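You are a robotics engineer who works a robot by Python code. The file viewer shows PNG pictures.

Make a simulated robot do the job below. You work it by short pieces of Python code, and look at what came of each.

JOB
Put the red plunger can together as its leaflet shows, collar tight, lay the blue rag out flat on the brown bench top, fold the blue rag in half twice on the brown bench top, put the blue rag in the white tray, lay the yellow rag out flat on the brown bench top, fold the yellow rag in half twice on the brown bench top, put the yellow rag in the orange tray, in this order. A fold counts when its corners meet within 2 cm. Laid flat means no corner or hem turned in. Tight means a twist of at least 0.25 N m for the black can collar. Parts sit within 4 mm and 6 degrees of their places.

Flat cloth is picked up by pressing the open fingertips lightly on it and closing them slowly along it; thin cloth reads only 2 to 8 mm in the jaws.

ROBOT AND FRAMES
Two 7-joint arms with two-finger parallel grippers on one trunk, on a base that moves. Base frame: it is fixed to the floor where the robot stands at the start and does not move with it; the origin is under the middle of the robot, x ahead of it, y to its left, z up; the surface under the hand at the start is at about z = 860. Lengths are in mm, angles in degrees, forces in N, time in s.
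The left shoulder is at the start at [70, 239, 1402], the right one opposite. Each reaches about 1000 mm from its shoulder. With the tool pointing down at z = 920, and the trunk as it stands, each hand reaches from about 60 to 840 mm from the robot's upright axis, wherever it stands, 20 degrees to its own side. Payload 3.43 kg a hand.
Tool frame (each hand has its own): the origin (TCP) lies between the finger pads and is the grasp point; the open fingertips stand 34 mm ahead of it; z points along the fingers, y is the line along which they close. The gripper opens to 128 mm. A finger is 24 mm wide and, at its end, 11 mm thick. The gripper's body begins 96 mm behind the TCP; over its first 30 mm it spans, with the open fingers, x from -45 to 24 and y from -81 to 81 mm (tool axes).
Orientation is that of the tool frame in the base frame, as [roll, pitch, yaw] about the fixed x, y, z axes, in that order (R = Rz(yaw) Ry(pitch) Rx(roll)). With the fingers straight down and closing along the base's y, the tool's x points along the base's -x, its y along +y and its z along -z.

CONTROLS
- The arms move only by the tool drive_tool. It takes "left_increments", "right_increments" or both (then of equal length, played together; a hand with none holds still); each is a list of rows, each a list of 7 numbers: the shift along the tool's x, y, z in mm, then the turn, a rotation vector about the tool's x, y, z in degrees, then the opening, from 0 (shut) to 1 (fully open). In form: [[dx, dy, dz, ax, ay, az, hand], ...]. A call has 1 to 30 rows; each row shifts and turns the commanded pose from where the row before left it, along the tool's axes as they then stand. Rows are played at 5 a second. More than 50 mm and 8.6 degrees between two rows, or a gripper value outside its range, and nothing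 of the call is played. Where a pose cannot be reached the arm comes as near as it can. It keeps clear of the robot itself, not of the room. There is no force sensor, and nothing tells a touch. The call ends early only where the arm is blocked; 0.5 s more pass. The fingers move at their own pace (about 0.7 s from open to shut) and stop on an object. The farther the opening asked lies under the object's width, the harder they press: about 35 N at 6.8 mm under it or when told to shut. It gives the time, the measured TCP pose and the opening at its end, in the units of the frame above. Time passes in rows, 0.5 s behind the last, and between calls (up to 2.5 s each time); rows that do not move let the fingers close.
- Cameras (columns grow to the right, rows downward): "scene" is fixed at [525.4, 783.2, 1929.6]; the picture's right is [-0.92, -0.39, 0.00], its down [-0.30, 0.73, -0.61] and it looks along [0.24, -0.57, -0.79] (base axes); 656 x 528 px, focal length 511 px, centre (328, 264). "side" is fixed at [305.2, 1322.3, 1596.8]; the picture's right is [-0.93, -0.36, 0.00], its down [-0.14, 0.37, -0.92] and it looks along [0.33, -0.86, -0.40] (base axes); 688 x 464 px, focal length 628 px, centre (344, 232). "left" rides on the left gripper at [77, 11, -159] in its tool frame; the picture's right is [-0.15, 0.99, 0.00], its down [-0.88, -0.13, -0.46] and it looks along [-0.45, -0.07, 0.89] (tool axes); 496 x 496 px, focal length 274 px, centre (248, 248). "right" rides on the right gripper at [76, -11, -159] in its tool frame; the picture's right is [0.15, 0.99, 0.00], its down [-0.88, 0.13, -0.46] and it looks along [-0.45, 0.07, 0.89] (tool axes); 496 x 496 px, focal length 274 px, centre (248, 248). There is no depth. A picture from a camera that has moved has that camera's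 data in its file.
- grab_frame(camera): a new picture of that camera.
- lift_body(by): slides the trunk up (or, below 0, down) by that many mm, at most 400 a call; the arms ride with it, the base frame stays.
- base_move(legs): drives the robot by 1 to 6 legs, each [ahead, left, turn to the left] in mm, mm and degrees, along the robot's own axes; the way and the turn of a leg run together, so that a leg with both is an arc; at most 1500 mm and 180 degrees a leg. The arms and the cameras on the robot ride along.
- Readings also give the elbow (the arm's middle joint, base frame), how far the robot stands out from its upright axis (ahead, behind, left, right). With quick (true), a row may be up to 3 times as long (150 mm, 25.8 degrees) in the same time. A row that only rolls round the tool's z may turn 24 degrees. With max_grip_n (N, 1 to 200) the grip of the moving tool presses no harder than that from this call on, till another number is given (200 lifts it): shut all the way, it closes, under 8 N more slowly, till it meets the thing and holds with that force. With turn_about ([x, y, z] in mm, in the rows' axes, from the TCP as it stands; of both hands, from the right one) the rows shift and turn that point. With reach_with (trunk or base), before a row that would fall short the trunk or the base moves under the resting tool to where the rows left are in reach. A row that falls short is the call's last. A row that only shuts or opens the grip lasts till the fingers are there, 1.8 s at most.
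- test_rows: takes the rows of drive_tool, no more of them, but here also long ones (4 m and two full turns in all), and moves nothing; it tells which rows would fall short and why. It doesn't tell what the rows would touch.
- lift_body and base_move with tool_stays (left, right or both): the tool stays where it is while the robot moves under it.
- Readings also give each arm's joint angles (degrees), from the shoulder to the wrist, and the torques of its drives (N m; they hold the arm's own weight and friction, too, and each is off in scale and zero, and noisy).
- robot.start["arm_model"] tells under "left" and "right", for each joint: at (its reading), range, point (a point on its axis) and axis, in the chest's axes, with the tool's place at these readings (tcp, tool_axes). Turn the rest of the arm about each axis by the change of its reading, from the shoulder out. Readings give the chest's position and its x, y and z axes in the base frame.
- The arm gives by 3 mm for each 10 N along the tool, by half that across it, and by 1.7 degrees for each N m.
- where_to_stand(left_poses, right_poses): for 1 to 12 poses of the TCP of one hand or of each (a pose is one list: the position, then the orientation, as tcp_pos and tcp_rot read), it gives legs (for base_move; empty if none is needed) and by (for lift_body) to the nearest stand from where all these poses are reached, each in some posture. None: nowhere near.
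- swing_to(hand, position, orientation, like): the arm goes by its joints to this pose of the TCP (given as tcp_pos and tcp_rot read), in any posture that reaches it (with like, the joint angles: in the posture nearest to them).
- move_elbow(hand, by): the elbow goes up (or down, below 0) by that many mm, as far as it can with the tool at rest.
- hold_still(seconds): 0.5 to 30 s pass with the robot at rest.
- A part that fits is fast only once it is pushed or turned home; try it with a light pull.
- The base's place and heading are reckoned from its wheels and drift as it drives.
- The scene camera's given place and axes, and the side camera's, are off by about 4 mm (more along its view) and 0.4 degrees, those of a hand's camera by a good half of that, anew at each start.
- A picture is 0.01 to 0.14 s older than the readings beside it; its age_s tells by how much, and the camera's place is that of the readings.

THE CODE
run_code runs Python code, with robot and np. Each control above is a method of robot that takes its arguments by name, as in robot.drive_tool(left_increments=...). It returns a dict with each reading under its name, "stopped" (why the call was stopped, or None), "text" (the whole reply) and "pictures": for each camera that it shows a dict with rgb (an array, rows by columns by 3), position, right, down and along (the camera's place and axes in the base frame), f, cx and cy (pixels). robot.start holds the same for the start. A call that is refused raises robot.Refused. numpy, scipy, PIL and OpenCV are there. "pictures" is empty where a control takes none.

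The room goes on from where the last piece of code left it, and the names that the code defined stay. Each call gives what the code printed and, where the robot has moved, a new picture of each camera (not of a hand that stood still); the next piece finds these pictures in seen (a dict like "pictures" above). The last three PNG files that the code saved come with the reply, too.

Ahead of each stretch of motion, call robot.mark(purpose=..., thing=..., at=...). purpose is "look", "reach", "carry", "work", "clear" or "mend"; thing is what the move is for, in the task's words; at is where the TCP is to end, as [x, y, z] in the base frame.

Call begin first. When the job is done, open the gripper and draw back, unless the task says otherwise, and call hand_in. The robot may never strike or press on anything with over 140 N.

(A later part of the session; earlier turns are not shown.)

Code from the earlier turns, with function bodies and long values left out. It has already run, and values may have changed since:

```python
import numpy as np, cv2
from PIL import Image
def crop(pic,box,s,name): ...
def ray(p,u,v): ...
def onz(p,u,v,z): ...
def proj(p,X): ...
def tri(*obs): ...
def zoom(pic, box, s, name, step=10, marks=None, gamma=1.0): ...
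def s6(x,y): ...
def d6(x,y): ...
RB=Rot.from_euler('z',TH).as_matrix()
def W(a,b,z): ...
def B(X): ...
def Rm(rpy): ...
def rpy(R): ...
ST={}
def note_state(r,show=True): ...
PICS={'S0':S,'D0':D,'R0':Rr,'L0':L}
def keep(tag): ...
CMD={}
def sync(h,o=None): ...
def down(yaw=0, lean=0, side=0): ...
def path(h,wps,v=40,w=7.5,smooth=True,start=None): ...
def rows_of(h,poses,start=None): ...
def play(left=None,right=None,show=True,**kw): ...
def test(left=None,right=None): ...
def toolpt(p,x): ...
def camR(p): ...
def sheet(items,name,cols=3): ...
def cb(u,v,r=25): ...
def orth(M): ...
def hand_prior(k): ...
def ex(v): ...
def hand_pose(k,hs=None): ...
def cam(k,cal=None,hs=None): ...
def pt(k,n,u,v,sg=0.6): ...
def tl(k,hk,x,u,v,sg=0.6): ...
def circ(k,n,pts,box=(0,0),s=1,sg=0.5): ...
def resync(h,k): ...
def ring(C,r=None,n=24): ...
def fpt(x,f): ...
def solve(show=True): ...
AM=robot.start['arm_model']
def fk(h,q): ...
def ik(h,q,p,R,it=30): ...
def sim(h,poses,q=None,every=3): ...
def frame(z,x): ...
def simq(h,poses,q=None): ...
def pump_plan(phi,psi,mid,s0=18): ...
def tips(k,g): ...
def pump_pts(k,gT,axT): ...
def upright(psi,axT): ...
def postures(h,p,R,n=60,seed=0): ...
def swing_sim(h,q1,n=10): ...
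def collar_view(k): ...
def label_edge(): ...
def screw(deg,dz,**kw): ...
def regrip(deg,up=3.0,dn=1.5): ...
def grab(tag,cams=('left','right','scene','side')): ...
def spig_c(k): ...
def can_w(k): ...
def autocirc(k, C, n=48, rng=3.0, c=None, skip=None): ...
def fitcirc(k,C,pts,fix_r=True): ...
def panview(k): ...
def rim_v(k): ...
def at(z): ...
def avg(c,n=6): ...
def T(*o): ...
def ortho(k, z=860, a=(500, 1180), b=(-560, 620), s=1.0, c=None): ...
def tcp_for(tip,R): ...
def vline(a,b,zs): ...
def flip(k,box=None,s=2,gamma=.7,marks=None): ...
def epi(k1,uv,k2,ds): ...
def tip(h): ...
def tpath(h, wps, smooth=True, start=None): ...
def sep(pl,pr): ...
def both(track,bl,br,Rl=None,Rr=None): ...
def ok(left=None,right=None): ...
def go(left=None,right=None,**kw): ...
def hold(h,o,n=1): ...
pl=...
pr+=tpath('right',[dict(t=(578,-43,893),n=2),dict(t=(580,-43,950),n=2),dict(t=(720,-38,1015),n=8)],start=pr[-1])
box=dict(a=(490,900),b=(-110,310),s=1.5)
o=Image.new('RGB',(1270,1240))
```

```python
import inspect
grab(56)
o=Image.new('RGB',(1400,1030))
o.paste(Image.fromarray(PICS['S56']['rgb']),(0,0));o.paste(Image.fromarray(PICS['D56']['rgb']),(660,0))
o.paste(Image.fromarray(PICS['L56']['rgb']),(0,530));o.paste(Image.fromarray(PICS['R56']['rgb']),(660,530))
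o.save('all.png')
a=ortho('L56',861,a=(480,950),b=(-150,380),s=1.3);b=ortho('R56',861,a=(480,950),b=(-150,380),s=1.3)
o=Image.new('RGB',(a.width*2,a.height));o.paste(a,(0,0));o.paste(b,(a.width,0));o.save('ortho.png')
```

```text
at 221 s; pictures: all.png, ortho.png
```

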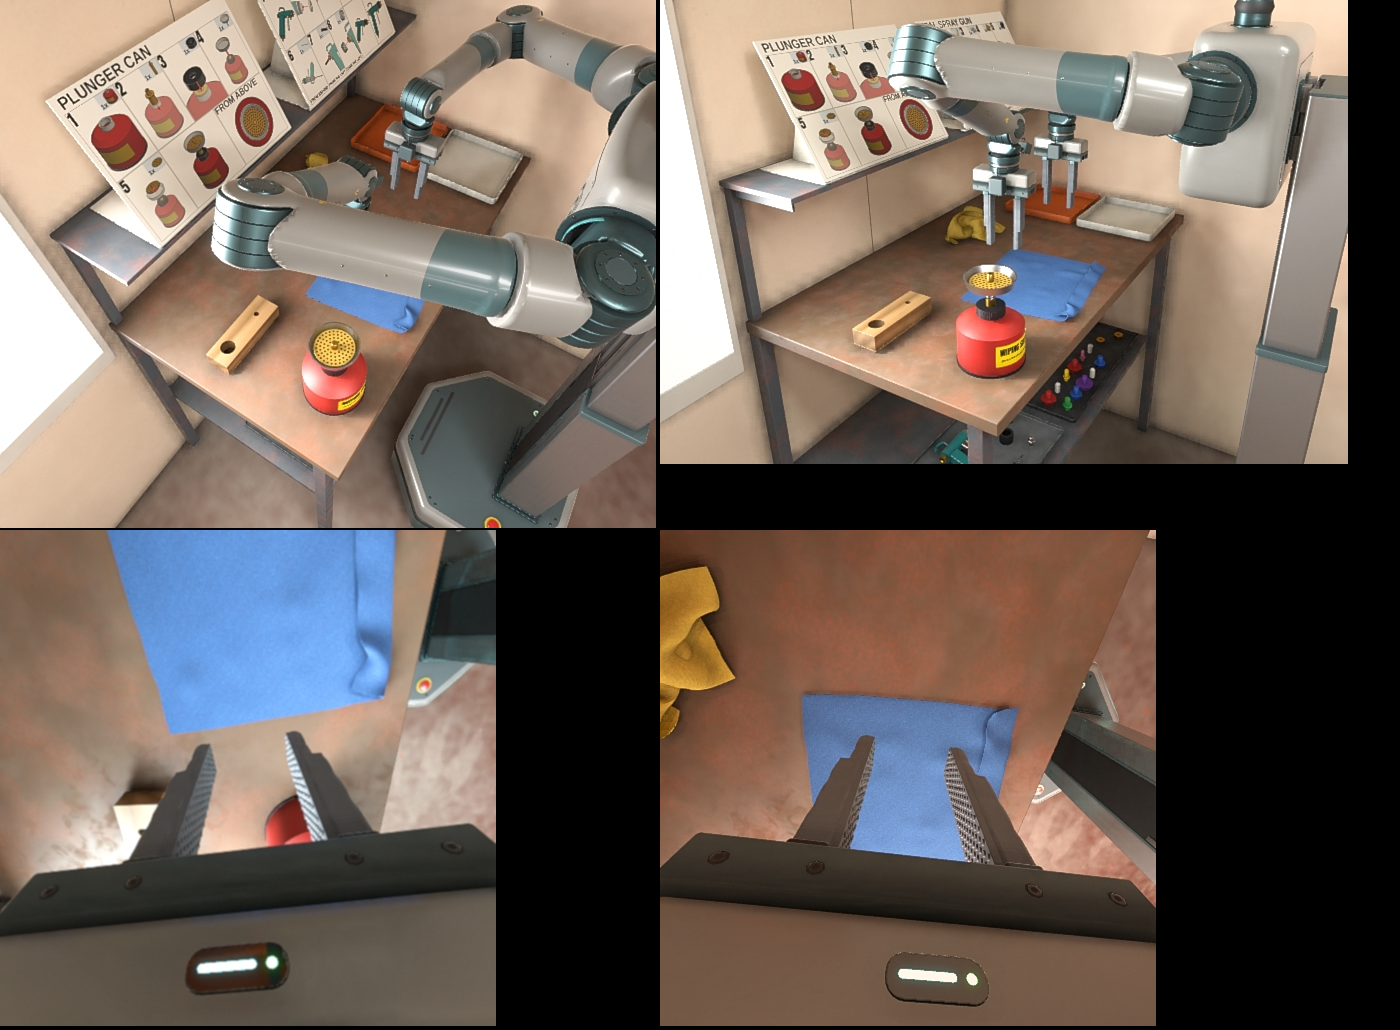

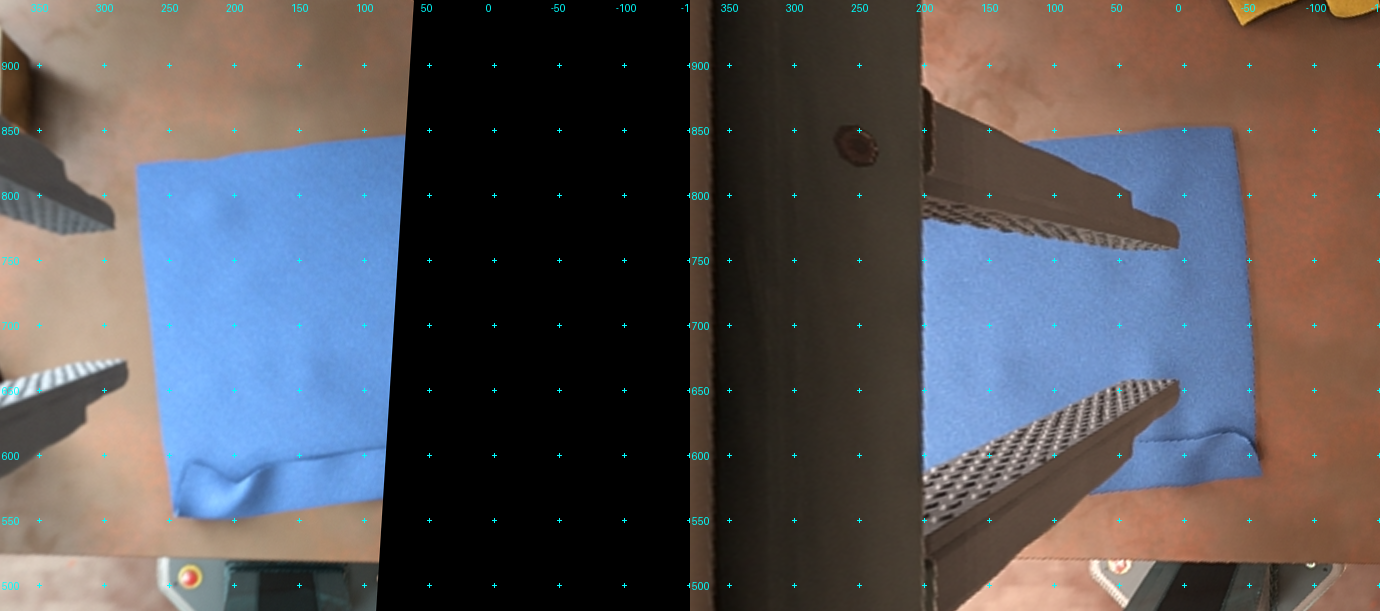

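```python
sheet([('L56',(310,80,430,200),5),('R56',(280,150,400,270),5),('D56',(350,230,470,350),5),('S56',(330,260,450,380),5)],'z.png',cols=2)
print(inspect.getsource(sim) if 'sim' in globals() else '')
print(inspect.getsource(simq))
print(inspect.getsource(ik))
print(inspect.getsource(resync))
```

```text
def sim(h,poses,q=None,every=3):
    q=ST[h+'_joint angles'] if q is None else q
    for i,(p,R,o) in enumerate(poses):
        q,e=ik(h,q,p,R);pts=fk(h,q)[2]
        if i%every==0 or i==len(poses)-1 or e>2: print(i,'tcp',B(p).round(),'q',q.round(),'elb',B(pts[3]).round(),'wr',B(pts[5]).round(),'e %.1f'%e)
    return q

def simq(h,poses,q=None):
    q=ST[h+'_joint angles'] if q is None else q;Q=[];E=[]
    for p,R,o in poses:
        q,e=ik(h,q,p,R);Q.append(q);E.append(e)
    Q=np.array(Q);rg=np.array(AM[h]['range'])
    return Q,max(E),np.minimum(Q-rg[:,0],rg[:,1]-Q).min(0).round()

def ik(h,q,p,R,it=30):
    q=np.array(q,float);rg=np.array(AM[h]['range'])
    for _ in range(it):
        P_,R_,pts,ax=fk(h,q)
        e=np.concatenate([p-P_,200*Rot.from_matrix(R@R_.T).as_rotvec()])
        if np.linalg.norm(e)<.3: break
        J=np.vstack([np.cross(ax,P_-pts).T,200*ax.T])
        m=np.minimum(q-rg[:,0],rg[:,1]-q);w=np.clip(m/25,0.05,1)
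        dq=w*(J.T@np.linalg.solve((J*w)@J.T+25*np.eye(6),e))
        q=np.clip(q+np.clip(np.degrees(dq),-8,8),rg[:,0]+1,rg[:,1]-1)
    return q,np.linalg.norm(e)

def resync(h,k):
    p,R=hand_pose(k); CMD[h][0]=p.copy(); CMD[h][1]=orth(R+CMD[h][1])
at 221 s; pictures: z.png
```

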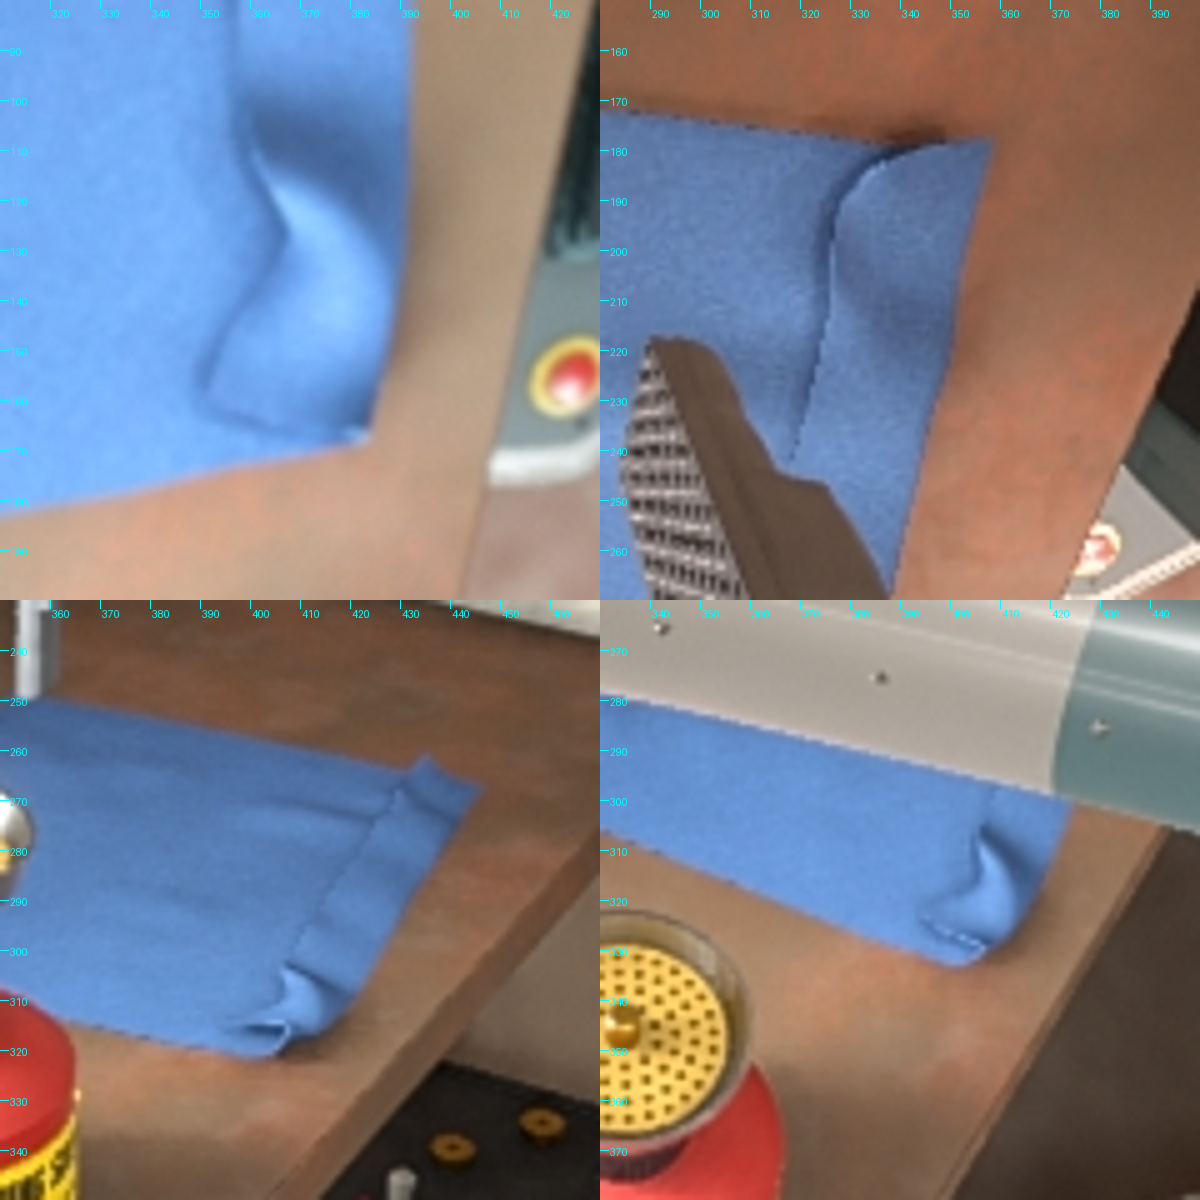

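```python
print('L corner',T(('L56',350.5,157),('S56',394.5,322),('D56',396,315.5)))
print('bump edge',T(('L56',367,126),('S56',405.5,311),('D56',407.5,307)))
print('bump edge2',T(('L56',364,118),('S56',405,305.5),('D56',407,303.5)))
print('fold left end',T(('L56',383,167),('S56',407,329),('D56',407.5,316)))
print('R corner',T(('R56',330,185),('D56',436,261)),T(('R56',337,181),('D56',436,261)))
print('R fold end',T(('R56',358.5,177.5),('D56',446.5,267.5)))
print('R edge',T(('R56',326,200),('D56',429.5,268)))
for z in (862,870,880,890):
    X=onz(cam('D56'),436,261,z);print(z,B(X),proj(cam('R56'),X))
print(AM['left']['range'],AM['right']['range'])
```

```text
L corner (array([594.8, 229. , 861.9]), [1.4, 1.9, 2.1])
bump edge (array([583.3, 194.1, 871. ]), [2.1, 3.7, 3.3])
bump edge2 (array([589.5, 184.8, 875.1]), [2.9, 5.4, 4.4])
fold left end (array([560. , 240.1, 876.6]), [1.7, 2.2, 1.0])
R corner (array([616.2, -50.6, 873.4]), [5.5, 5.5]) (array([613.3, -54.8, 873.1]), [1.1, 1.1])
R fold end (array([583.8, -60.1, 859.3]), [0.1, 0.1])
R edge (array([618. , -26.8, 863.7]), [0.2, 0.2])
862 [620.5 -77.3 862. ] [334.92666328 159.39567463]
870 [614.7 -61.7 870. ] [337.68585372 174.36699278]
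880 [607.4 -42.3 880. ] [341.12762051 193.04195808]
890 [600.2 -22.9 890. ] [344.56138979 211.673529  ]
[[-66.0, 170.0], [-23.0, 147.0], [-147.0, 147.0], [2.0, 144.0], [-164.0, 164.0], [-115.0, 115.0], [-172.0, 172.0]] [[-66.0, 170.0], [-23.0, 147.0], [-147.0, 147.0], [2.0, 144.0], [-164.0, 164.0], [-115.0, 115.0], [-172.0, 172.0]]
at 221 s; pictures: none, as the robot has not moved
```

```python
u=np.array([np.cos(np.radians(6)),np.sin(np.radians(6))])
for sd in (15,-15):
    R=down(96,0,sd);print(sd,(R[:,2]@RB).round(2))
Rp=down(96,0,0)
def plough(h,e,R,gap=54):
    # e: the flap's edge (a,b); offsets of the far pad along u, tip heights
    pts=[(18,885,5),(16,862,3),(2,862.5,2),(-8,866,1),(-21,872,1),(-36,875,1),(-55,872,1),(-70,868,1)]
    return [dict(t=(*(np.array(e)+u*(s-gap/2)),z),n=n,R=R) for s,z,n in pts]
pl=tpath('left',plough('left',(586,192),Rp));pr=tpath('right',plough('right',(613,-45),Rp))
test(pl,pr)
sim('left',pl);sim('right',pr)
```

```text
15 [ 0.26  0.03 -0.97]
-15 [-0.26 -0.03 -0.97]
16 rows: every row is in reach
0 tcp [ 706.  240. 1036.] q [  99.   25. -124.  119.  -98.   60.   10.] elb [ 698.  531. 1444.] wr [ 706.  240. 1272.] e 0.0
3 tcp [620. 207. 958.] q [  88.   18. -127.  125. -115.   61.   31.] elb [ 714.  482. 1368.] wr [ 620.  207. 1194.] e 0.0
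6 tcp [576. 191. 908.] q [  80.   14. -129.  124. -124.   64.   39.] elb [ 712.  453. 1308.] wr [ 576.  191. 1144.] e 0.1
9 tcp [565. 190. 896.] q [  78.   13. -129.  124. -126.   65.   40.] elb [ 709.  449. 1294.] wr [ 565.  190. 1132.] e 0.1
12 tcp [531. 186. 908.] q [  77.   12. -129.  129. -128.   69.   46.] elb [ 708.  437. 1284.] wr [ 531.  186. 1144.] e 0.0
15 tcp [490. 182. 902.] q [  73.    9. -130.  132. -133.   74.   52.] elb [ 701.  419. 1255.] wr [ 489.  182. 1138.] e 0.1
0 tcp [ 708.  -39. 1036.] q [ 73.  42. -91. 122.  73. -87. -10.] elb [ 620. -364. 1301.] wr [ 708.  -39. 1272.] e 0.0
3 tcp [639. -44. 958.] q [ 64.  44. -97. 128.  60. -83.  -7.] elb [ 592. -374. 1252.] wr [ 639.  -44. 1194.] e 0.0
6 tcp [603. -46. 908.] q [  59.   44. -101.  128.   52.  -80.   -7.] elb [ 574. -374. 1221.] wr [ 603.  -46. 1144.] e 0.1
9 tcp [592. -47. 896.] q [  57.   44. -101.  128.   49.  -80.   -6.] elb [ 568. -375. 1213.] wr [ 592.  -47. 1132.] e 0.1
12 tcp [558. -51. 908.] q [  56.   45. -102.  134.   47.  -82.   -2.] elb [ 559. -382. 1210.] wr [ 558.  -51. 1144.] e 0.0
15 tcp [516. -55. 902.] q [  52.   46. -105.  138.   41.  -84.    2.] elb [ 542. -387. 1196.] wr [ 516.  -55. 1138.] e 0.1
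at 221 s; pictures: scene, side
```

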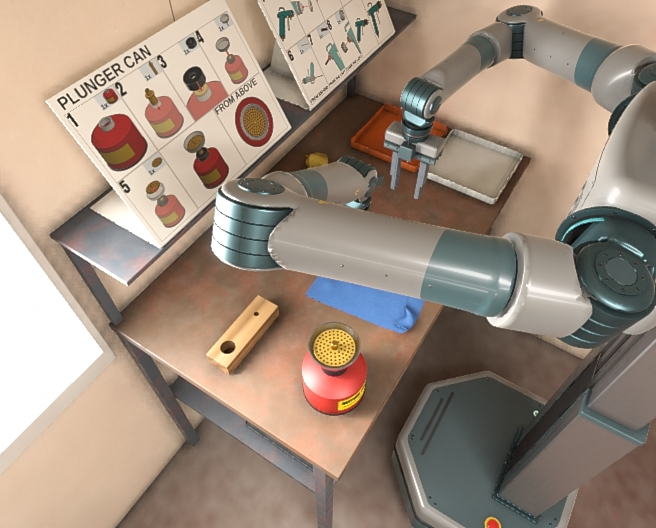

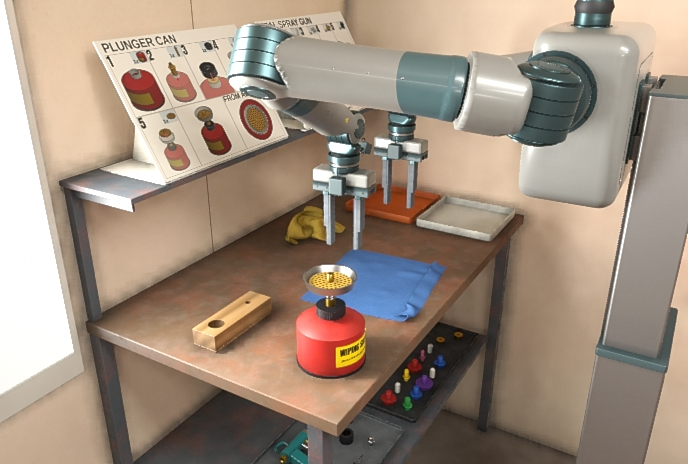

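```python
robot.mark(purpose='mend',thing='turned-in hem of the blue rag',at=[float(x) for x in W(577,191,922)])
wl=plough('left',(586,192),Rp);wr=plough('right',(613,-45),Rp)
go(tpath('left',wl[:1]),tpath('right',wr[:1]))
grab(57)
o=Image.new('RGB',(992,496));o.paste(Image.fromarray(PICS['L57']['rgb']),(0,0));o.paste(Image.fromarray(PICS['R57']['rgb']),(496,0))
sheet([('L57',(170,120,350,300),4),('R57',(170,120,350,300),4)],'z.png',cols=2)
```

```text
t 223.4 stopped None
  left [601.2, 93.0, 917.4] bench [577.6 191.  917.4] [-180.0, 0.0, -93.6] gap 54.0 q [80.9, 14.0, -127.8, 125.7, -123.4, 64.8, 38.8] elb [ 713.  456. 1311.]
  right [587.2, -146.9, 919.0] bench [603.4 -48.  919. ] [180.0, -0.2, -93.4] gap 54.1 q [58.8, 44.3, -99.5, 129.5, 52.3, -81.7, -6.3] elb [ 572. -375. 1226.]
  err left [ 0.6 -0.1 -1.6] [ 0.  -0.  -0.1] tq [15.16, 1.8, 10.12, 4.43, 0.09, -0.2, -0.19]
  err right [-0.7 -2.   0. ] [-0.2  -0.02  0.1 ] tq [19.19, 6.41, 6.75, 4.13, -0.04, 0.23, -0.06]
at 223 s; pictures: scene, right, left, side, z.png
```

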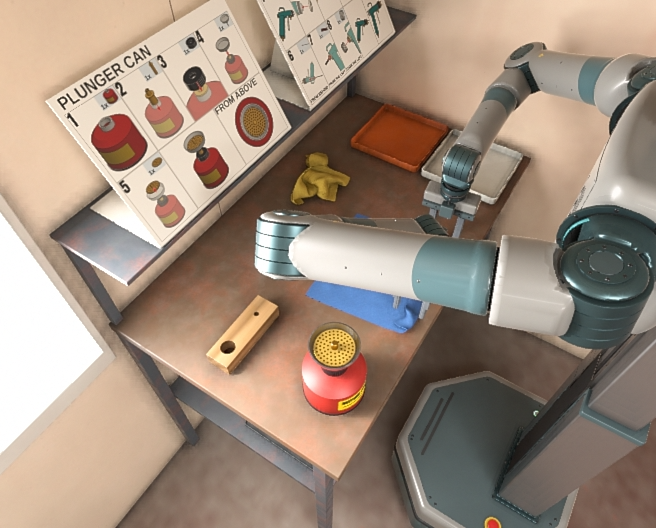

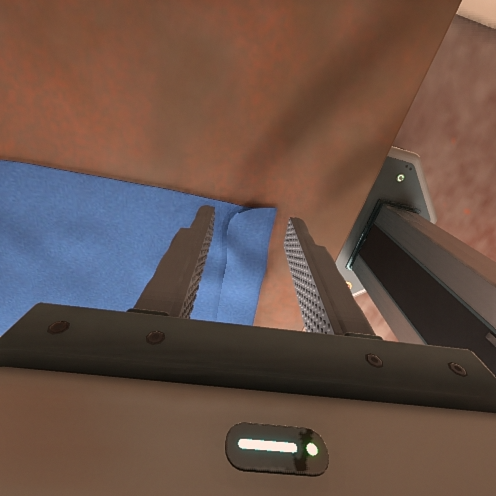

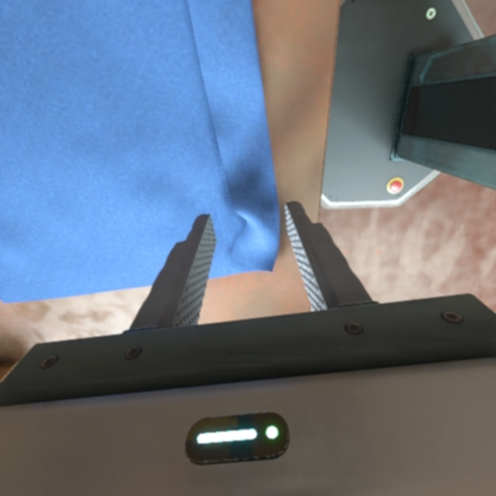

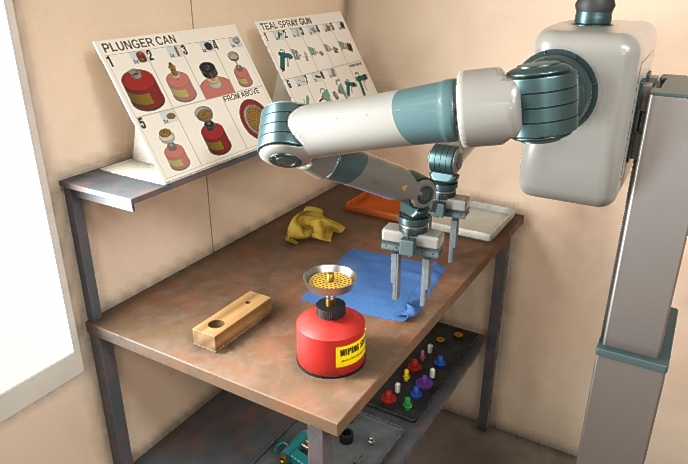

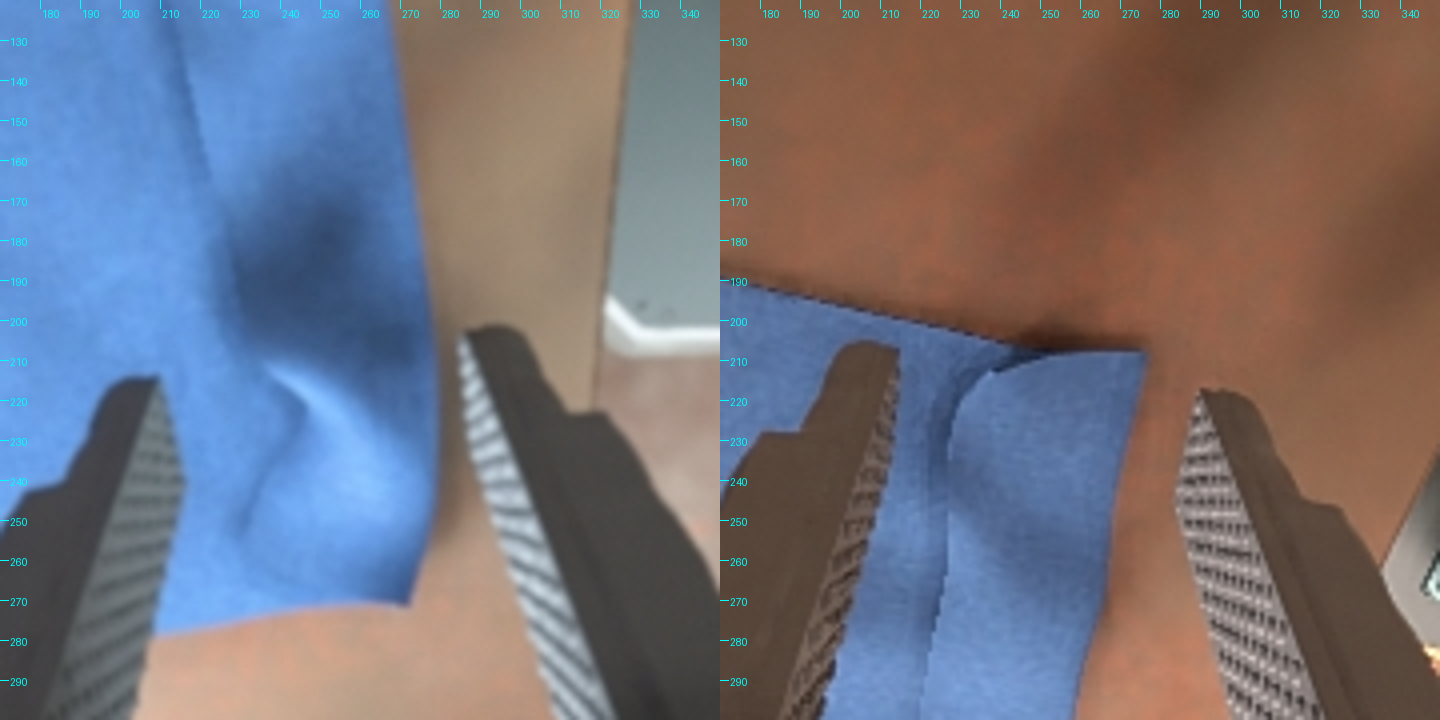

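```python
print(T(('L57',246,223),('L56',367,126),('D56',407.5,307)),T(('R57',238,212.5),('R56',335,182),('D56',436,261)))
robot.mark(purpose='mend',thing='turned-in hem of the blue rag',at=[float(x) for x in W(505,183,906)])
def plough2(e,gap=54):
    pts=[(17,862,2),(3,862.5,2),(-7,865,1),(-16,869,1),(-26,873,1),(-36,874,1),(-46,873,1),(-54,871,1)]
    return [dict(t=(*(np.array(e)+u*(s-gap/2)),z),n=n) for s,z,n in pts]
go(tpath('left',plough2((586,190))),tpath('right',plough2((613,-44))))
grab(58)
```

```text
(array([581.1, 196.3, 869.7]), [0.9, 1.8, 1.4]) (array([614.2, -53.2, 873.5]), [0.9, 2.1, 2.6])
t 226.3 stopped None
  left [528.8, 96.6, 903.3] bench [505.6 182.6 903.3] [-180.0, 0.0, -93.6] gap 54.0 q [74.1, 9.6, -129.0, 131.0, -131.2, 72.2, 50.0] elb [ 701.  424. 1263.]
  right [516.3, -140.4, 904.9] bench [532.4 -53.3 904.9] [180.0, -0.2, -93.4] gap 54.1 q [52.5, 45.9, -102.5, 137.0, 42.9, -84.6, 0.3] elb [ 541. -387. 1201.]
  err left [ 0.2  1.  -1.7] [ 0.  -0.  -0.1] tq [13.26, 0.93, 8.63, 6.11, -0.05, -0.12, -0.09]
  err right [-0.1 -0.8 -0.1] [-0.2  -0.02  0.1 ] tq [15.57, 8.7, 5.22, 5.73, -0.03, 0.2, -0.01]
at 226 s; pictures: scene, right, left, side
```

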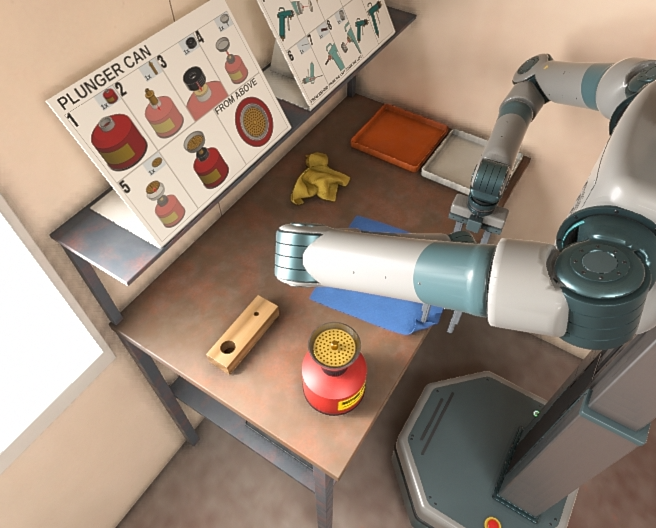

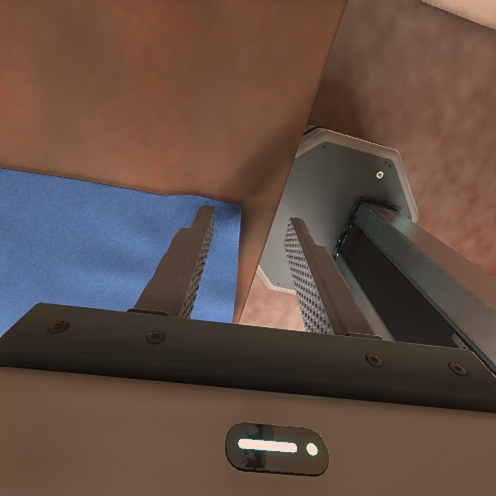

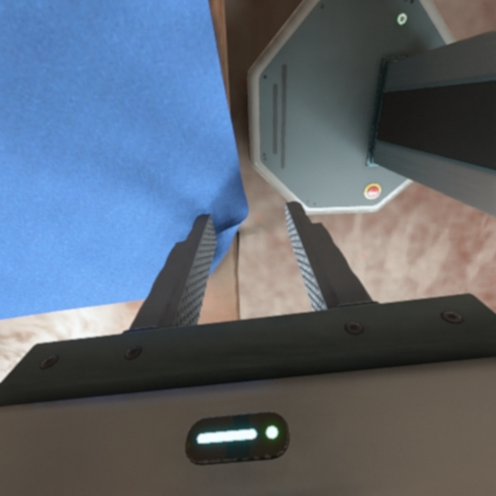

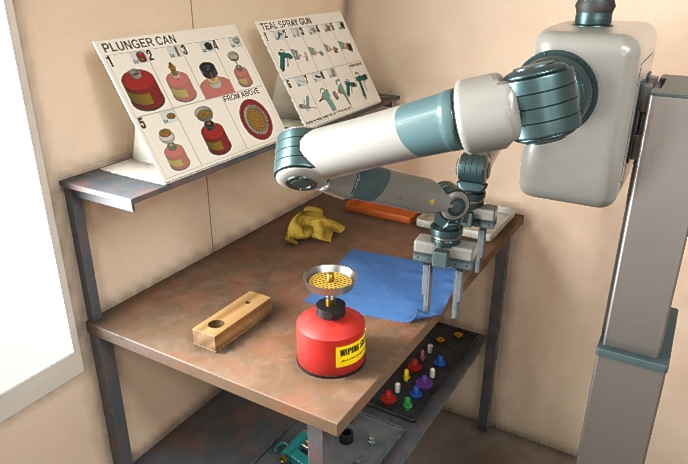

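```python
sheet([('L58',(130,180,280,330),4),('S58',(370,280,470,360),6),('D58',(370,260,470,340),6)],'z.png',cols=3)
a=ortho('L58',861,a=(480,720),b=(50,300),s=3);a.save('ortho.png')
```

```text
at 226 s; pictures: z.png, ortho.png
```

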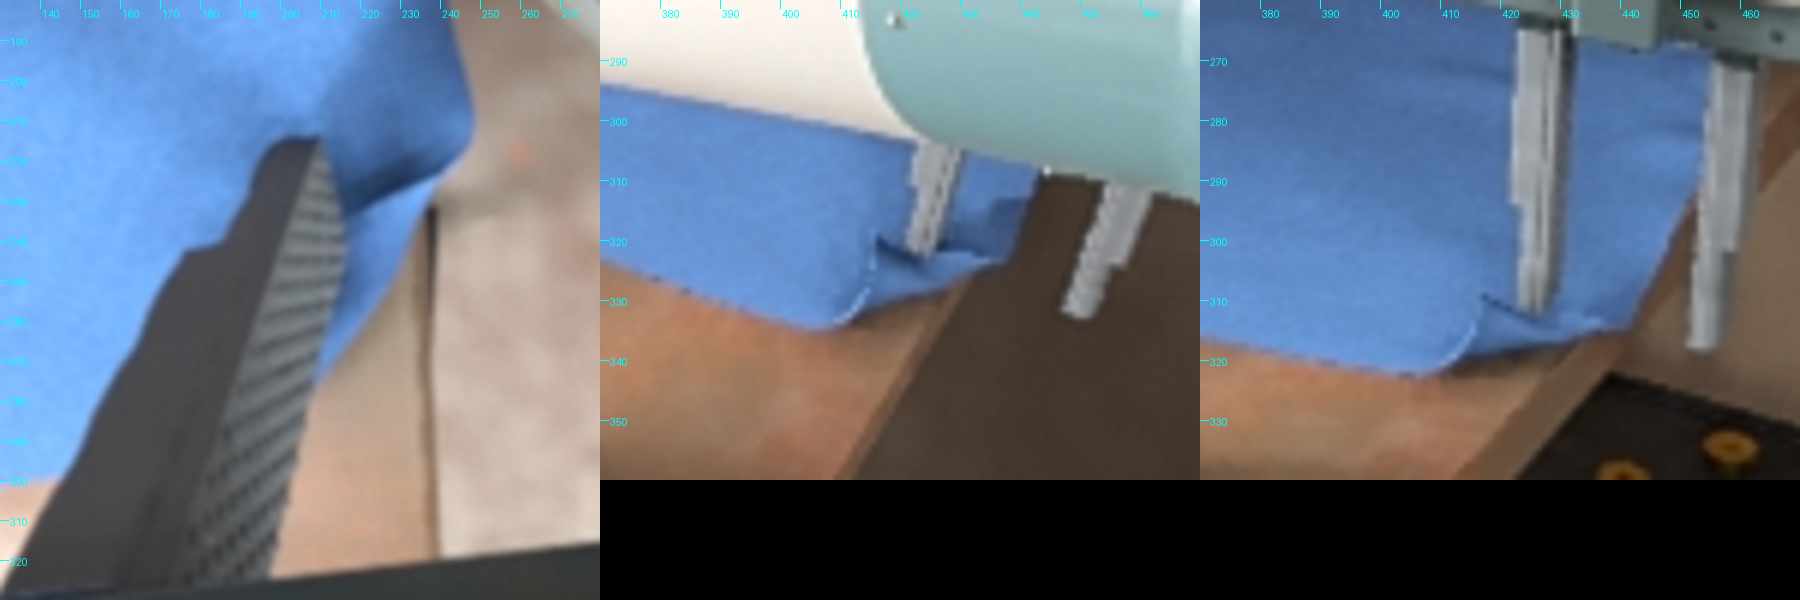

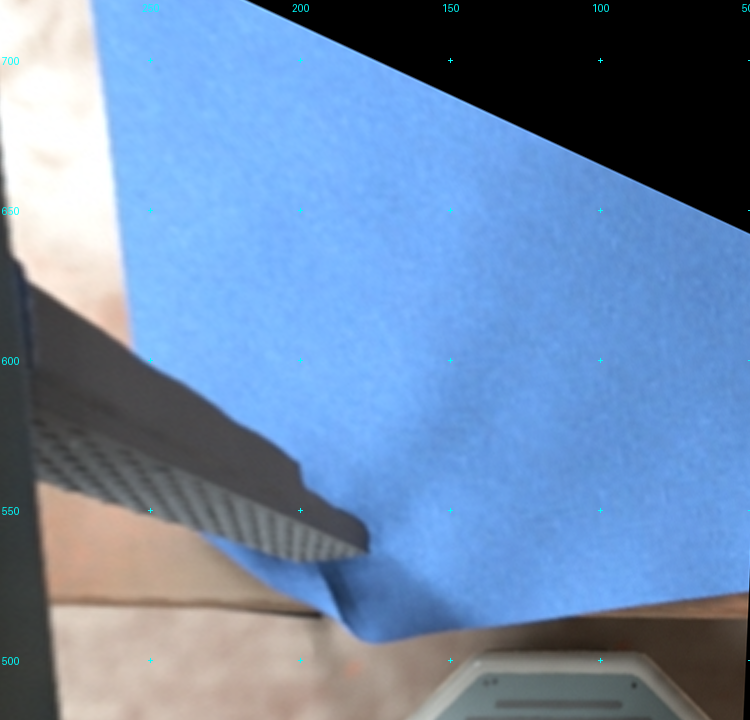

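```python
print(T(('S58',416,318.5),('D58',417,308.5)),T(('S58',408,335),('D58',408,322.5)))
robot.mark(purpose='mend',thing='near-left corner of the blue rag',at=[float(x) for x in W(497,250,903)])
go(tpath('left',[dict(t=(509,205,870),n=2),dict(t=(505,232,869),n=2),dict(t=(497,250,868),n=1)]))
grab(59)
sheet([('L59',(130,130,280,280),4),('S59',(370,280,470,360),6),('D59',(370,260,470,340),6)],'z.png',cols=3)
```

```text
(array([554.4, 199.9, 875.9]), [0.3, 0.3]) (array([554. , 244.2, 862.9]), [2.0, 2.0])
t 228.1 stopped None
  left [530.8, 166.0, 901.3] bench [496.1 251.3 901.3] [-180.0, -0.1, -93.6] gap 54.0 q [68.5, 23.3, -127.1, 136.6, -138.1, 77.3, 42.1] elb [ 664.  525. 1235.]
  right [516.3, -139.9, 905.1] bench [532.3 -52.8 905.1] [180.0, -0.2, -93.4] gap 54.1 q [53.1, 45.7, -103.3, 136.9, 42.9, -84.1, 0.6] elb [ 545. -386. 1204.]
  err left [-0.9  1.3 -0.7] [-0.1  -0.01 -0.1 ] tq [12.16, 2.96, 8.64, 6.52, -0.06, -0.11, -0.2]
at 228 s; pictures: scene, left, side, z.png
```

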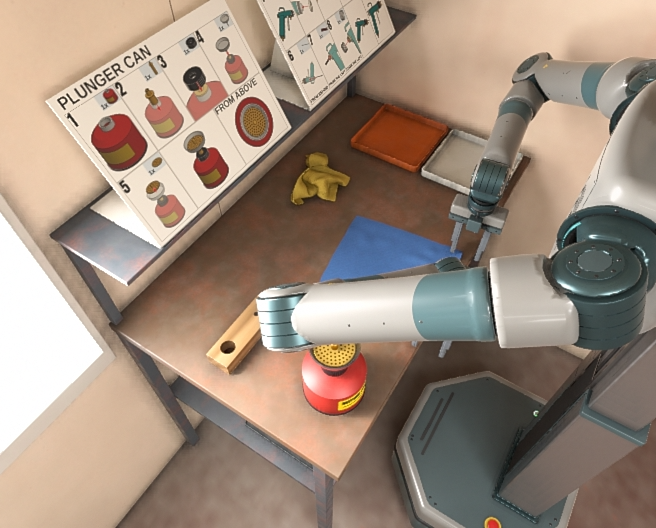

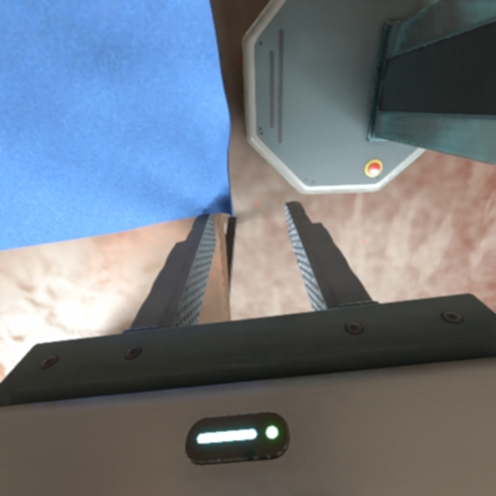

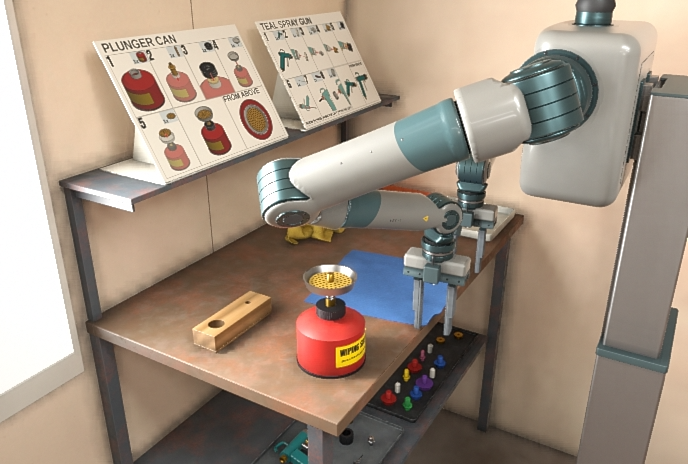

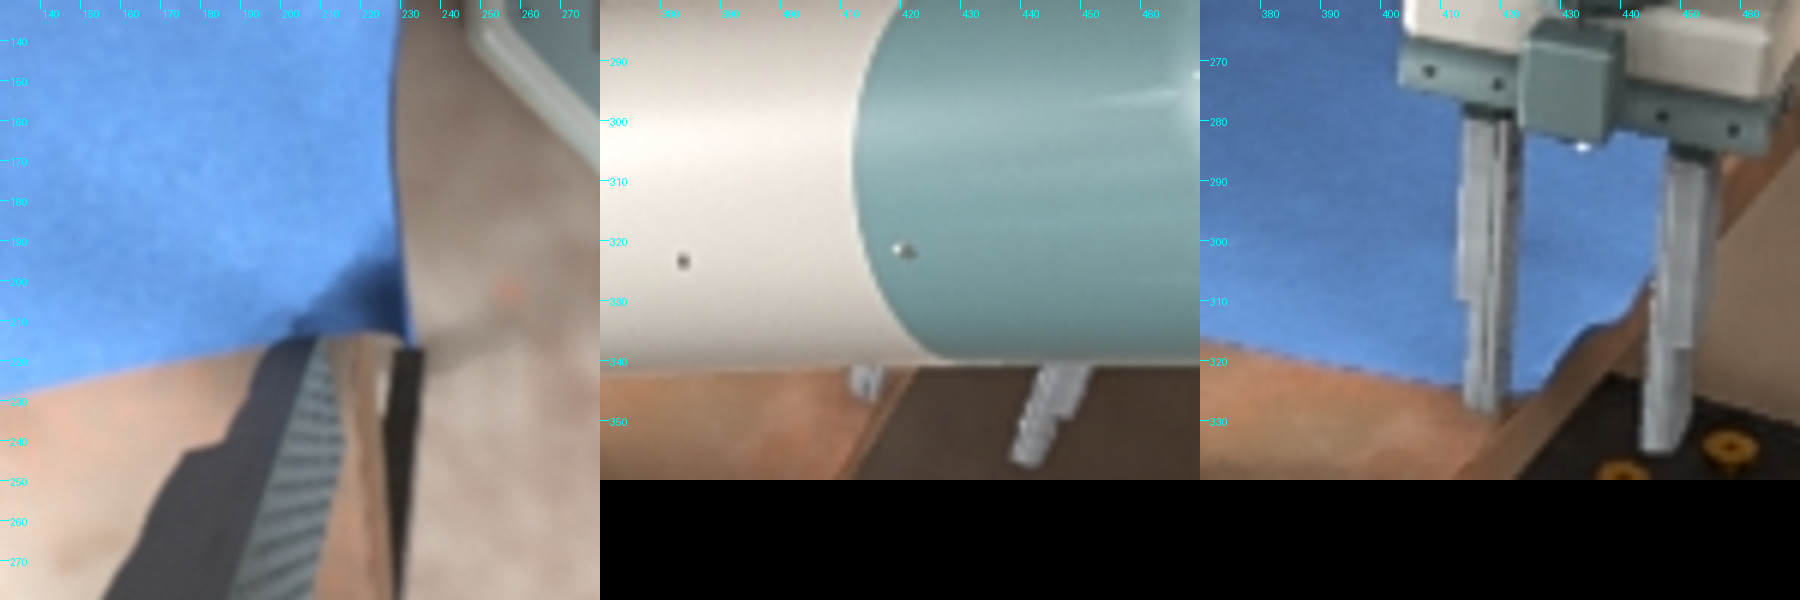

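```python
grab(59,('right',))
ims=[ortho(k,860.5,a=(470,920),b=(-130,330),s=1.3) for k in ('S59','D59','L59','R59')]
o=Image.new('RGB',(ims[0].width*2,ims[0].height*2))
for i,im in enumerate(ims): o.paste(im,((i%2)*im.width,(i//2)*im.height))
o.save('ortho.png')
print(ST.keys())
for l in(30,-30): print(l,(down(180,l)[:,2]@RB).round(2),(down(180,l)[:,0]@RB).round(2))
```

```text
dict_keys(['stopped', 'clock', 'left_tcp_pos', 'left_tcp_rot', 'left_finger_gap', 'left_joint angles', 'left_joint torques', 'left_elbow', 'right_tcp_pos', 'right_tcp_rot', 'right_finger_gap', 'right_joint angles', 'right_joint torques', 'right_elbow', 'trunk travel left (down, up)', 'robot x, y, heading', 'stands out', 'chest position', 'chest axes', 'arm_model', "left joints allow a turn about the tool's z of", "right joints allow a turn about the tool's z of", 'left hand out of reach, approached as far as the arm can', 'right hand out of reach, approached as far as the arm can'])
30 [-0.5  -0.   -0.87] [ 0.87 -0.   -0.5 ]
-30 [ 0.5  -0.   -0.87] [ 0.87 -0.    0.5 ]
at 228 s; pictures: ortho.png
```

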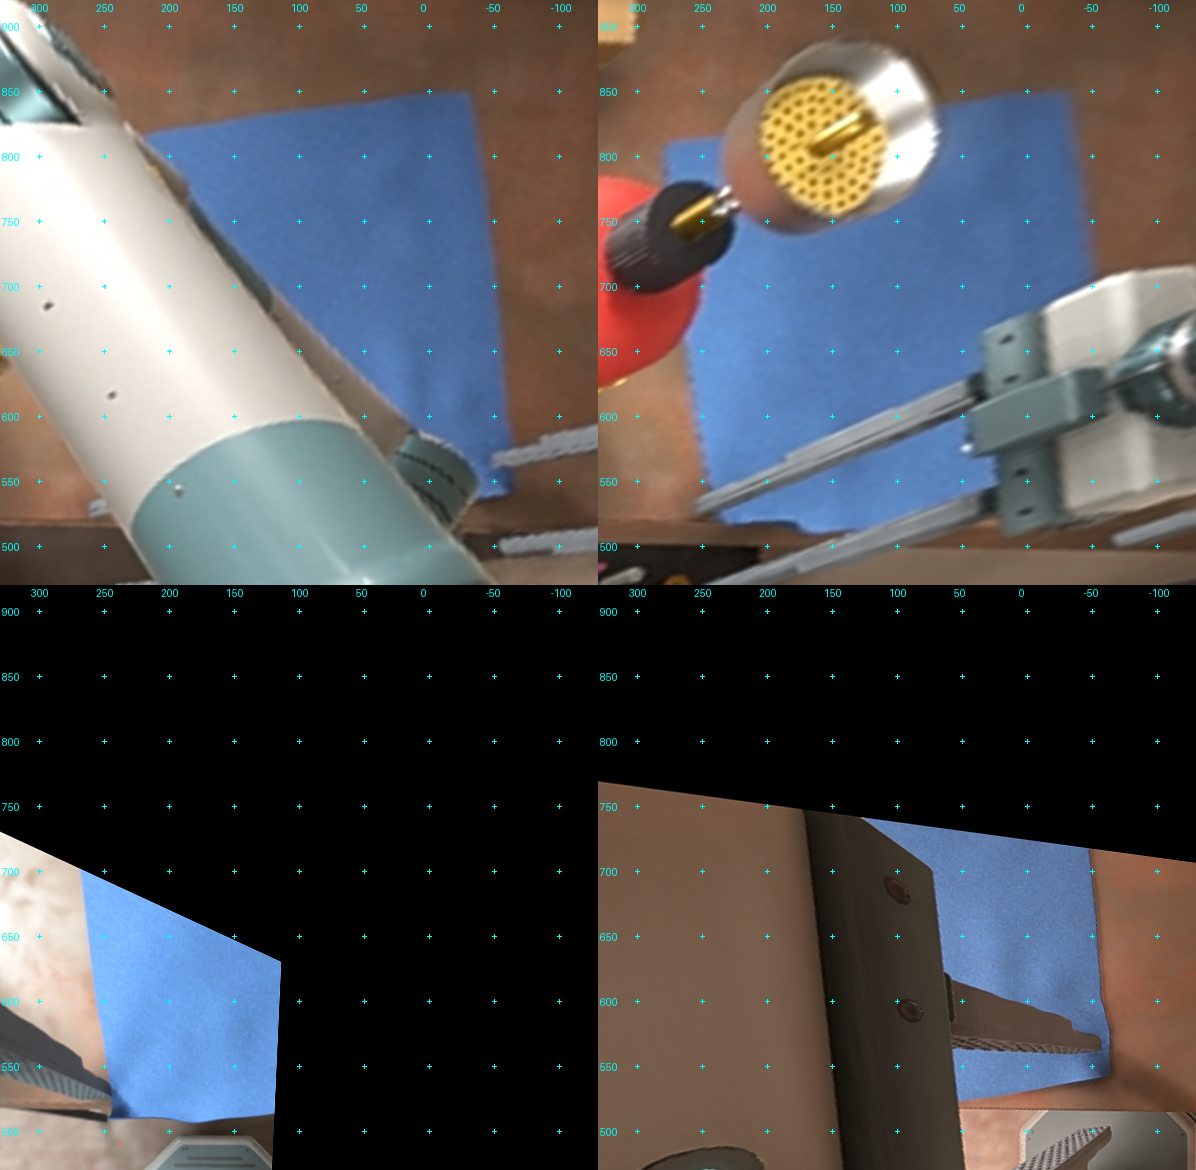

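```python
def simoff(h,poses,back=0,dz=0,q=None,every=4,lat=0):
    off=W(back,-lat,-dz)
    return sim(h,[(p+off,R,o) for p,R,o in poses],q=q,every=every)
def foldpath(h,b,lean,a0=850,a1=562):
    w=[dict(t=(a0-40,b,900),R=down(180,0),n=14),dict(t=(a0,b,858),n=3),
       dict(t=(a0-45,b,935),R=down(180,-lean*.25),n=4),dict(t=(a0-140,b,985),R=down(180,-lean*.55),n=4),
       dict(t=(a1+60,b,945),R=down(180,-lean*.85),n=4),dict(t=(a1,b,882),R=down(180,-lean),n=4)]
    return tpath(h,w)
for back in (0,120):
  for h,b in(('left',210),('right',-20)):
    print('back',back,h);simoff(h,foldpath(h,b,80),back)
print(ST['stands out'],ST['trunk travel left (down, up)'],B(ST['chest position']))
```

```text
back 0 left
0 tcp [508. 249. 903.] q [  69.   24. -126.  135. -136.   76.   43.] elb [ 667.  528. 1243.] wr [ 508.  248. 1139.] e 0.0
4 tcp [598. 237. 912.] q [  72.   27. -117.  125. -125.   73.   51.] elb [ 669.  546. 1266.] wr [ 598.  237. 1148.] e 0.0
8 tcp [687. 226. 921.] q [  73.   27. -109.  112. -116.   72.   60.] elb [ 674.  542. 1275.] wr [ 687.  226. 1157.] e 0.0
12 tcp [776. 214. 931.] q [  73.   24. -103.   97. -109.   73.   70.] elb [ 683.  520. 1277.] wr [ 776.  214. 1167.] e 0.0
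16 tcp [843. 210. 899.] q [  71.   19. -101.   80. -106.   70.   66.] elb [ 688.  484. 1258.] wr [ 843.  210. 1135.] e 0.0
20 tcp [800. 210. 958.] q [  75.   25. -105.  107. -129.   74.   92.] elb [ 683.  528. 1287.] wr [ 729.  210. 1183.] e 0.0
24 tcp [ 700.  210. 1004.] q [  72.   22. -115.  133. -161.  101.  119.] elb [ 680.  510. 1259.] wr [ 545.  210. 1182.] e 0.0
27 tcp [626. 210. 978.] q [  76.   -7. -146.  134. -163.  114.  162.] elb [ 699.  307. 1270.] wr [ 423.  189. 1116.] e 56.3
28 tcp [602. 210. 964.] q [  71.  -15. -146.  133. -160.  114.  171.] elb [ 675.  247. 1246.] wr [ 378.  159. 1111.] e 128.1
29 tcp [583. 210. 949.] q [  66.  -18. -146.  131. -161.  114.  171.] elb [ 650.  228. 1210.] wr [ 341.  145. 1101.] e 177.0
30 tcp [567. 210. 932.] q [  61.  -19. -146.  129. -162.  114.  171.] elb [ 630.  219. 1184.] wr [ 317.  133. 1090.] e 209.2
31 tcp [552. 210. 914.] q [  56.  -21. -146.  126. -163.  114.  171.] elb [ 609.  209. 1161.] wr [ 293.  119. 1080.] e 236.8
32 tcp [536. 210. 897.] q [  52.  -22. -146.  123. -163.  114.  171.] elb [ 588.  201. 1141.] wr [ 272.  104. 1069.] e 258.7
33 tcp [528. 210. 888.] q [  50.  -22. -146.  120. -163.  114.  171.] elb [ 578.  201. 1130.] wr [ 264.   96. 1060.] e 263.5
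back 0 right
0 tcp [542. -51. 906.] q [  55.   45. -103.  135.   45.  -83.   -3.] elb [ 552. -383. 1207.] wr [ 542.  -51. 1142.] e 0.0
4 tcp [622. -42. 914.] q [  65.   42. -105.  125.   55.  -76.  -33.] elb [ 595. -365. 1247.] wr [ 622.  -42. 1150.] e 0.0
8 tcp [701. -33. 923.] q [  72.   38. -107.  114.   64.  -71.  -65.] elb [ 629. -340. 1280.] wr [ 701.  -33. 1159.] e 0.0
12 tcp [780. -24. 931.] q [  77.   33. -108.  100.   73.  -68.  -99.] elb [ 657. -307. 1304.] wr [ 780.  -24. 1167.] e 0.0
16 tcp [843. -20. 899.] q [  75.   27. -108.   84.   78.  -64. -118.] elb [ 672. -268. 1288.] wr [ 843.  -20. 1135.] e 0.0
20 tcp [800. -20. 958.] q [  79.   35. -111.  111.   51.  -67.  -91.] elb [ 652. -321. 1317.] wr [ 729.  -20. 1183.] e 0.0
24 tcp [ 700.  -20. 1004.] q [  72.   37. -118.  139.   12.  -93.  -67.] elb [ 631. -334. 1274.] wr [ 545.  -20. 1183.] e 0.1
28 tcp [602. -20. 964.] q [  45.   33. -126.  136.  -40. -114.  -72.] elb [ 543. -315. 1125.] wr [ 388.  -20. 1064.] e 0.2
32 tcp [536. -20. 897.] q [  28.   31. -126.  117.  -64. -114.  -69.] elb [ 455. -301. 1057.] wr [305. -20. 944.] e 0.2
33 tcp [528. -20. 888.] q [  26.   31. -126.  114.  -66. -114.  -68.] elb [ 445. -298. 1051.] wr [296. -20. 929.] e 0.1
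back 120 left
0 tcp [628. 249. 903.] q [  78.   26. -123.  121. -122.   64.   25.] elb [ 682.  541. 1300.] wr [ 628.  248. 1139.] e 0.1
4 tcp [718. 237. 912.] q [  78.   25. -117.  107. -111.   64.   33.] elb [ 686.  534. 1307.] wr [ 718.  237. 1148.] e 0.0
8 tcp [807. 226. 921.] q [  78.   22. -111.   91. -103.   65.   41.] elb [ 695.  508. 1306.] wr [ 807.  226. 1157.] e 0.0
12 tcp [896. 214. 931.] q [  77.   15. -106.   70.  -96.   67.   49.] elb [ 706.  460. 1299.] wr [ 896.  214. 1167.] e 0.0
16 tcp [963. 210. 899.] q [  73.    5. -104.   42.  -91.   67.   40.] elb [ 704.  384. 1266.] wr [ 963.  210. 1135.] e 0.0
20 tcp [920. 210. 958.] q [  81.   18. -111.   83. -115.   60.   77.] elb [ 707.  481. 1326.] wr [ 849.  210. 1183.] e 0.2
24 tcp [ 820.  210. 1004.] q [  81.   23. -117.  117. -154.   80.  113.] elb [ 696.  516. 1322.] wr [ 665.  210. 1183.] e 0.1
27 tcp [746. 210. 978.] q [  86.    1. -146.  124. -163.  100.  154.] elb [ 722.  364. 1342.] wr [ 544.  197. 1108.] e 12.5
28 tcp [722. 210. 964.] q [  80.   -3. -146.  123. -163.  110.  158.] elb [ 713.  336. 1304.] wr [ 509.  178. 1085.] e 30.2
29 tcp [703. 210. 949.] q [  76.   -6. -146.  121. -163.  114.  161.] elb [ 701.  312. 1273.] wr [ 482.  159. 1066.] e 53.2
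30 tcp [687. 210. 932.] q [  72.   -9. -146.  118. -163.  114.  164.] elb [ 689.  294. 1248.] wr [ 461.  142. 1048.] e 80.3
31 tcp [672. 210. 914.] q [  68.  -11. -146.  115. -163.  114.  166.] elb [ 674.  278. 1223.] wr [ 440.  126. 1031.] e 106.9
32 tcp [656. 210. 897.] q [  65.  -13. -146.  112. -163.  114.  167.] elb [ 658.  264. 1199.] wr [ 420.  111. 1014.] e 131.4
33 tcp [648. 210. 888.] q [  63.  -14. -146.  110. -163.  114.  168.] elb [ 649.  259. 1187.] wr [ 410.  103. 1005.] e 142.6
back 120 right
0 tcp [662. -51. 906.] q [  63.   42. -101.  119.   58.  -76.  -17.] elb [ 590. -366. 1242.] wr [ 662.  -51. 1142.] e 0.3
4 tcp [742. -42. 914.] q [  69.   38. -102.  106.   66.  -72.  -49.] elb [ 626. -337. 1268.] wr [ 742.  -42. 1150.] e 0.0
8 tcp [821. -33. 923.] q [  74.   32. -103.   92.   75.  -69.  -83.] elb [ 657. -299. 1286.] wr [ 821.  -33. 1159.] e 0.0
12 tcp [900. -24. 931.] q [  76.   24. -103.   73.   82.  -69. -119.] elb [ 682. -249. 1294.] wr [ 900.  -24. 1167.] e 0.0
16 tcp [963. -20. 899.] q [  72.   14. -101.   49.   87.  -67. -144.] elb [ 694. -177. 1267.] wr [ 963.  -20. 1135.] e 0.0
20 tcp [920. -20. 958.] q [  79.   28. -107.   87.   63.  -60. -110.] elb [ 676. -278. 1316.] wr [ 849.  -20. 1183.] e 0.2
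24 tcp [ 820.  -20. 1004.] q [  76.   37. -111.  122.   21.  -77.  -78.] elb [ 638. -336. 1300.] wr [ 665.  -20. 1183.] e 0.2
28 tcp [722. -20. 964.] q [  59.   34. -124.  127.  -24. -100.  -64.] elb [ 601. -318. 1195.] wr [ 508.  -20. 1064.] e 0.0
32 tcp [656. -20. 897.] q [  44.   29. -129.  113.  -47. -109.  -59.] elb [ 547. -288. 1110.] wr [425. -20. 944.] e 0.0
33 tcp [648. -20. 888.] q [  42.   29. -130.  111.  -49. -109.  -59.] elb [ 539. -284. 1100.] wr [416. -20. 929.] e 0.0
[531.0, 299.0, 467.0, 601.0] [-882.0, 58.0] [ 229.1  141.6 1401. ]
at 228 s; pictures: none, as the robot has not moved
```

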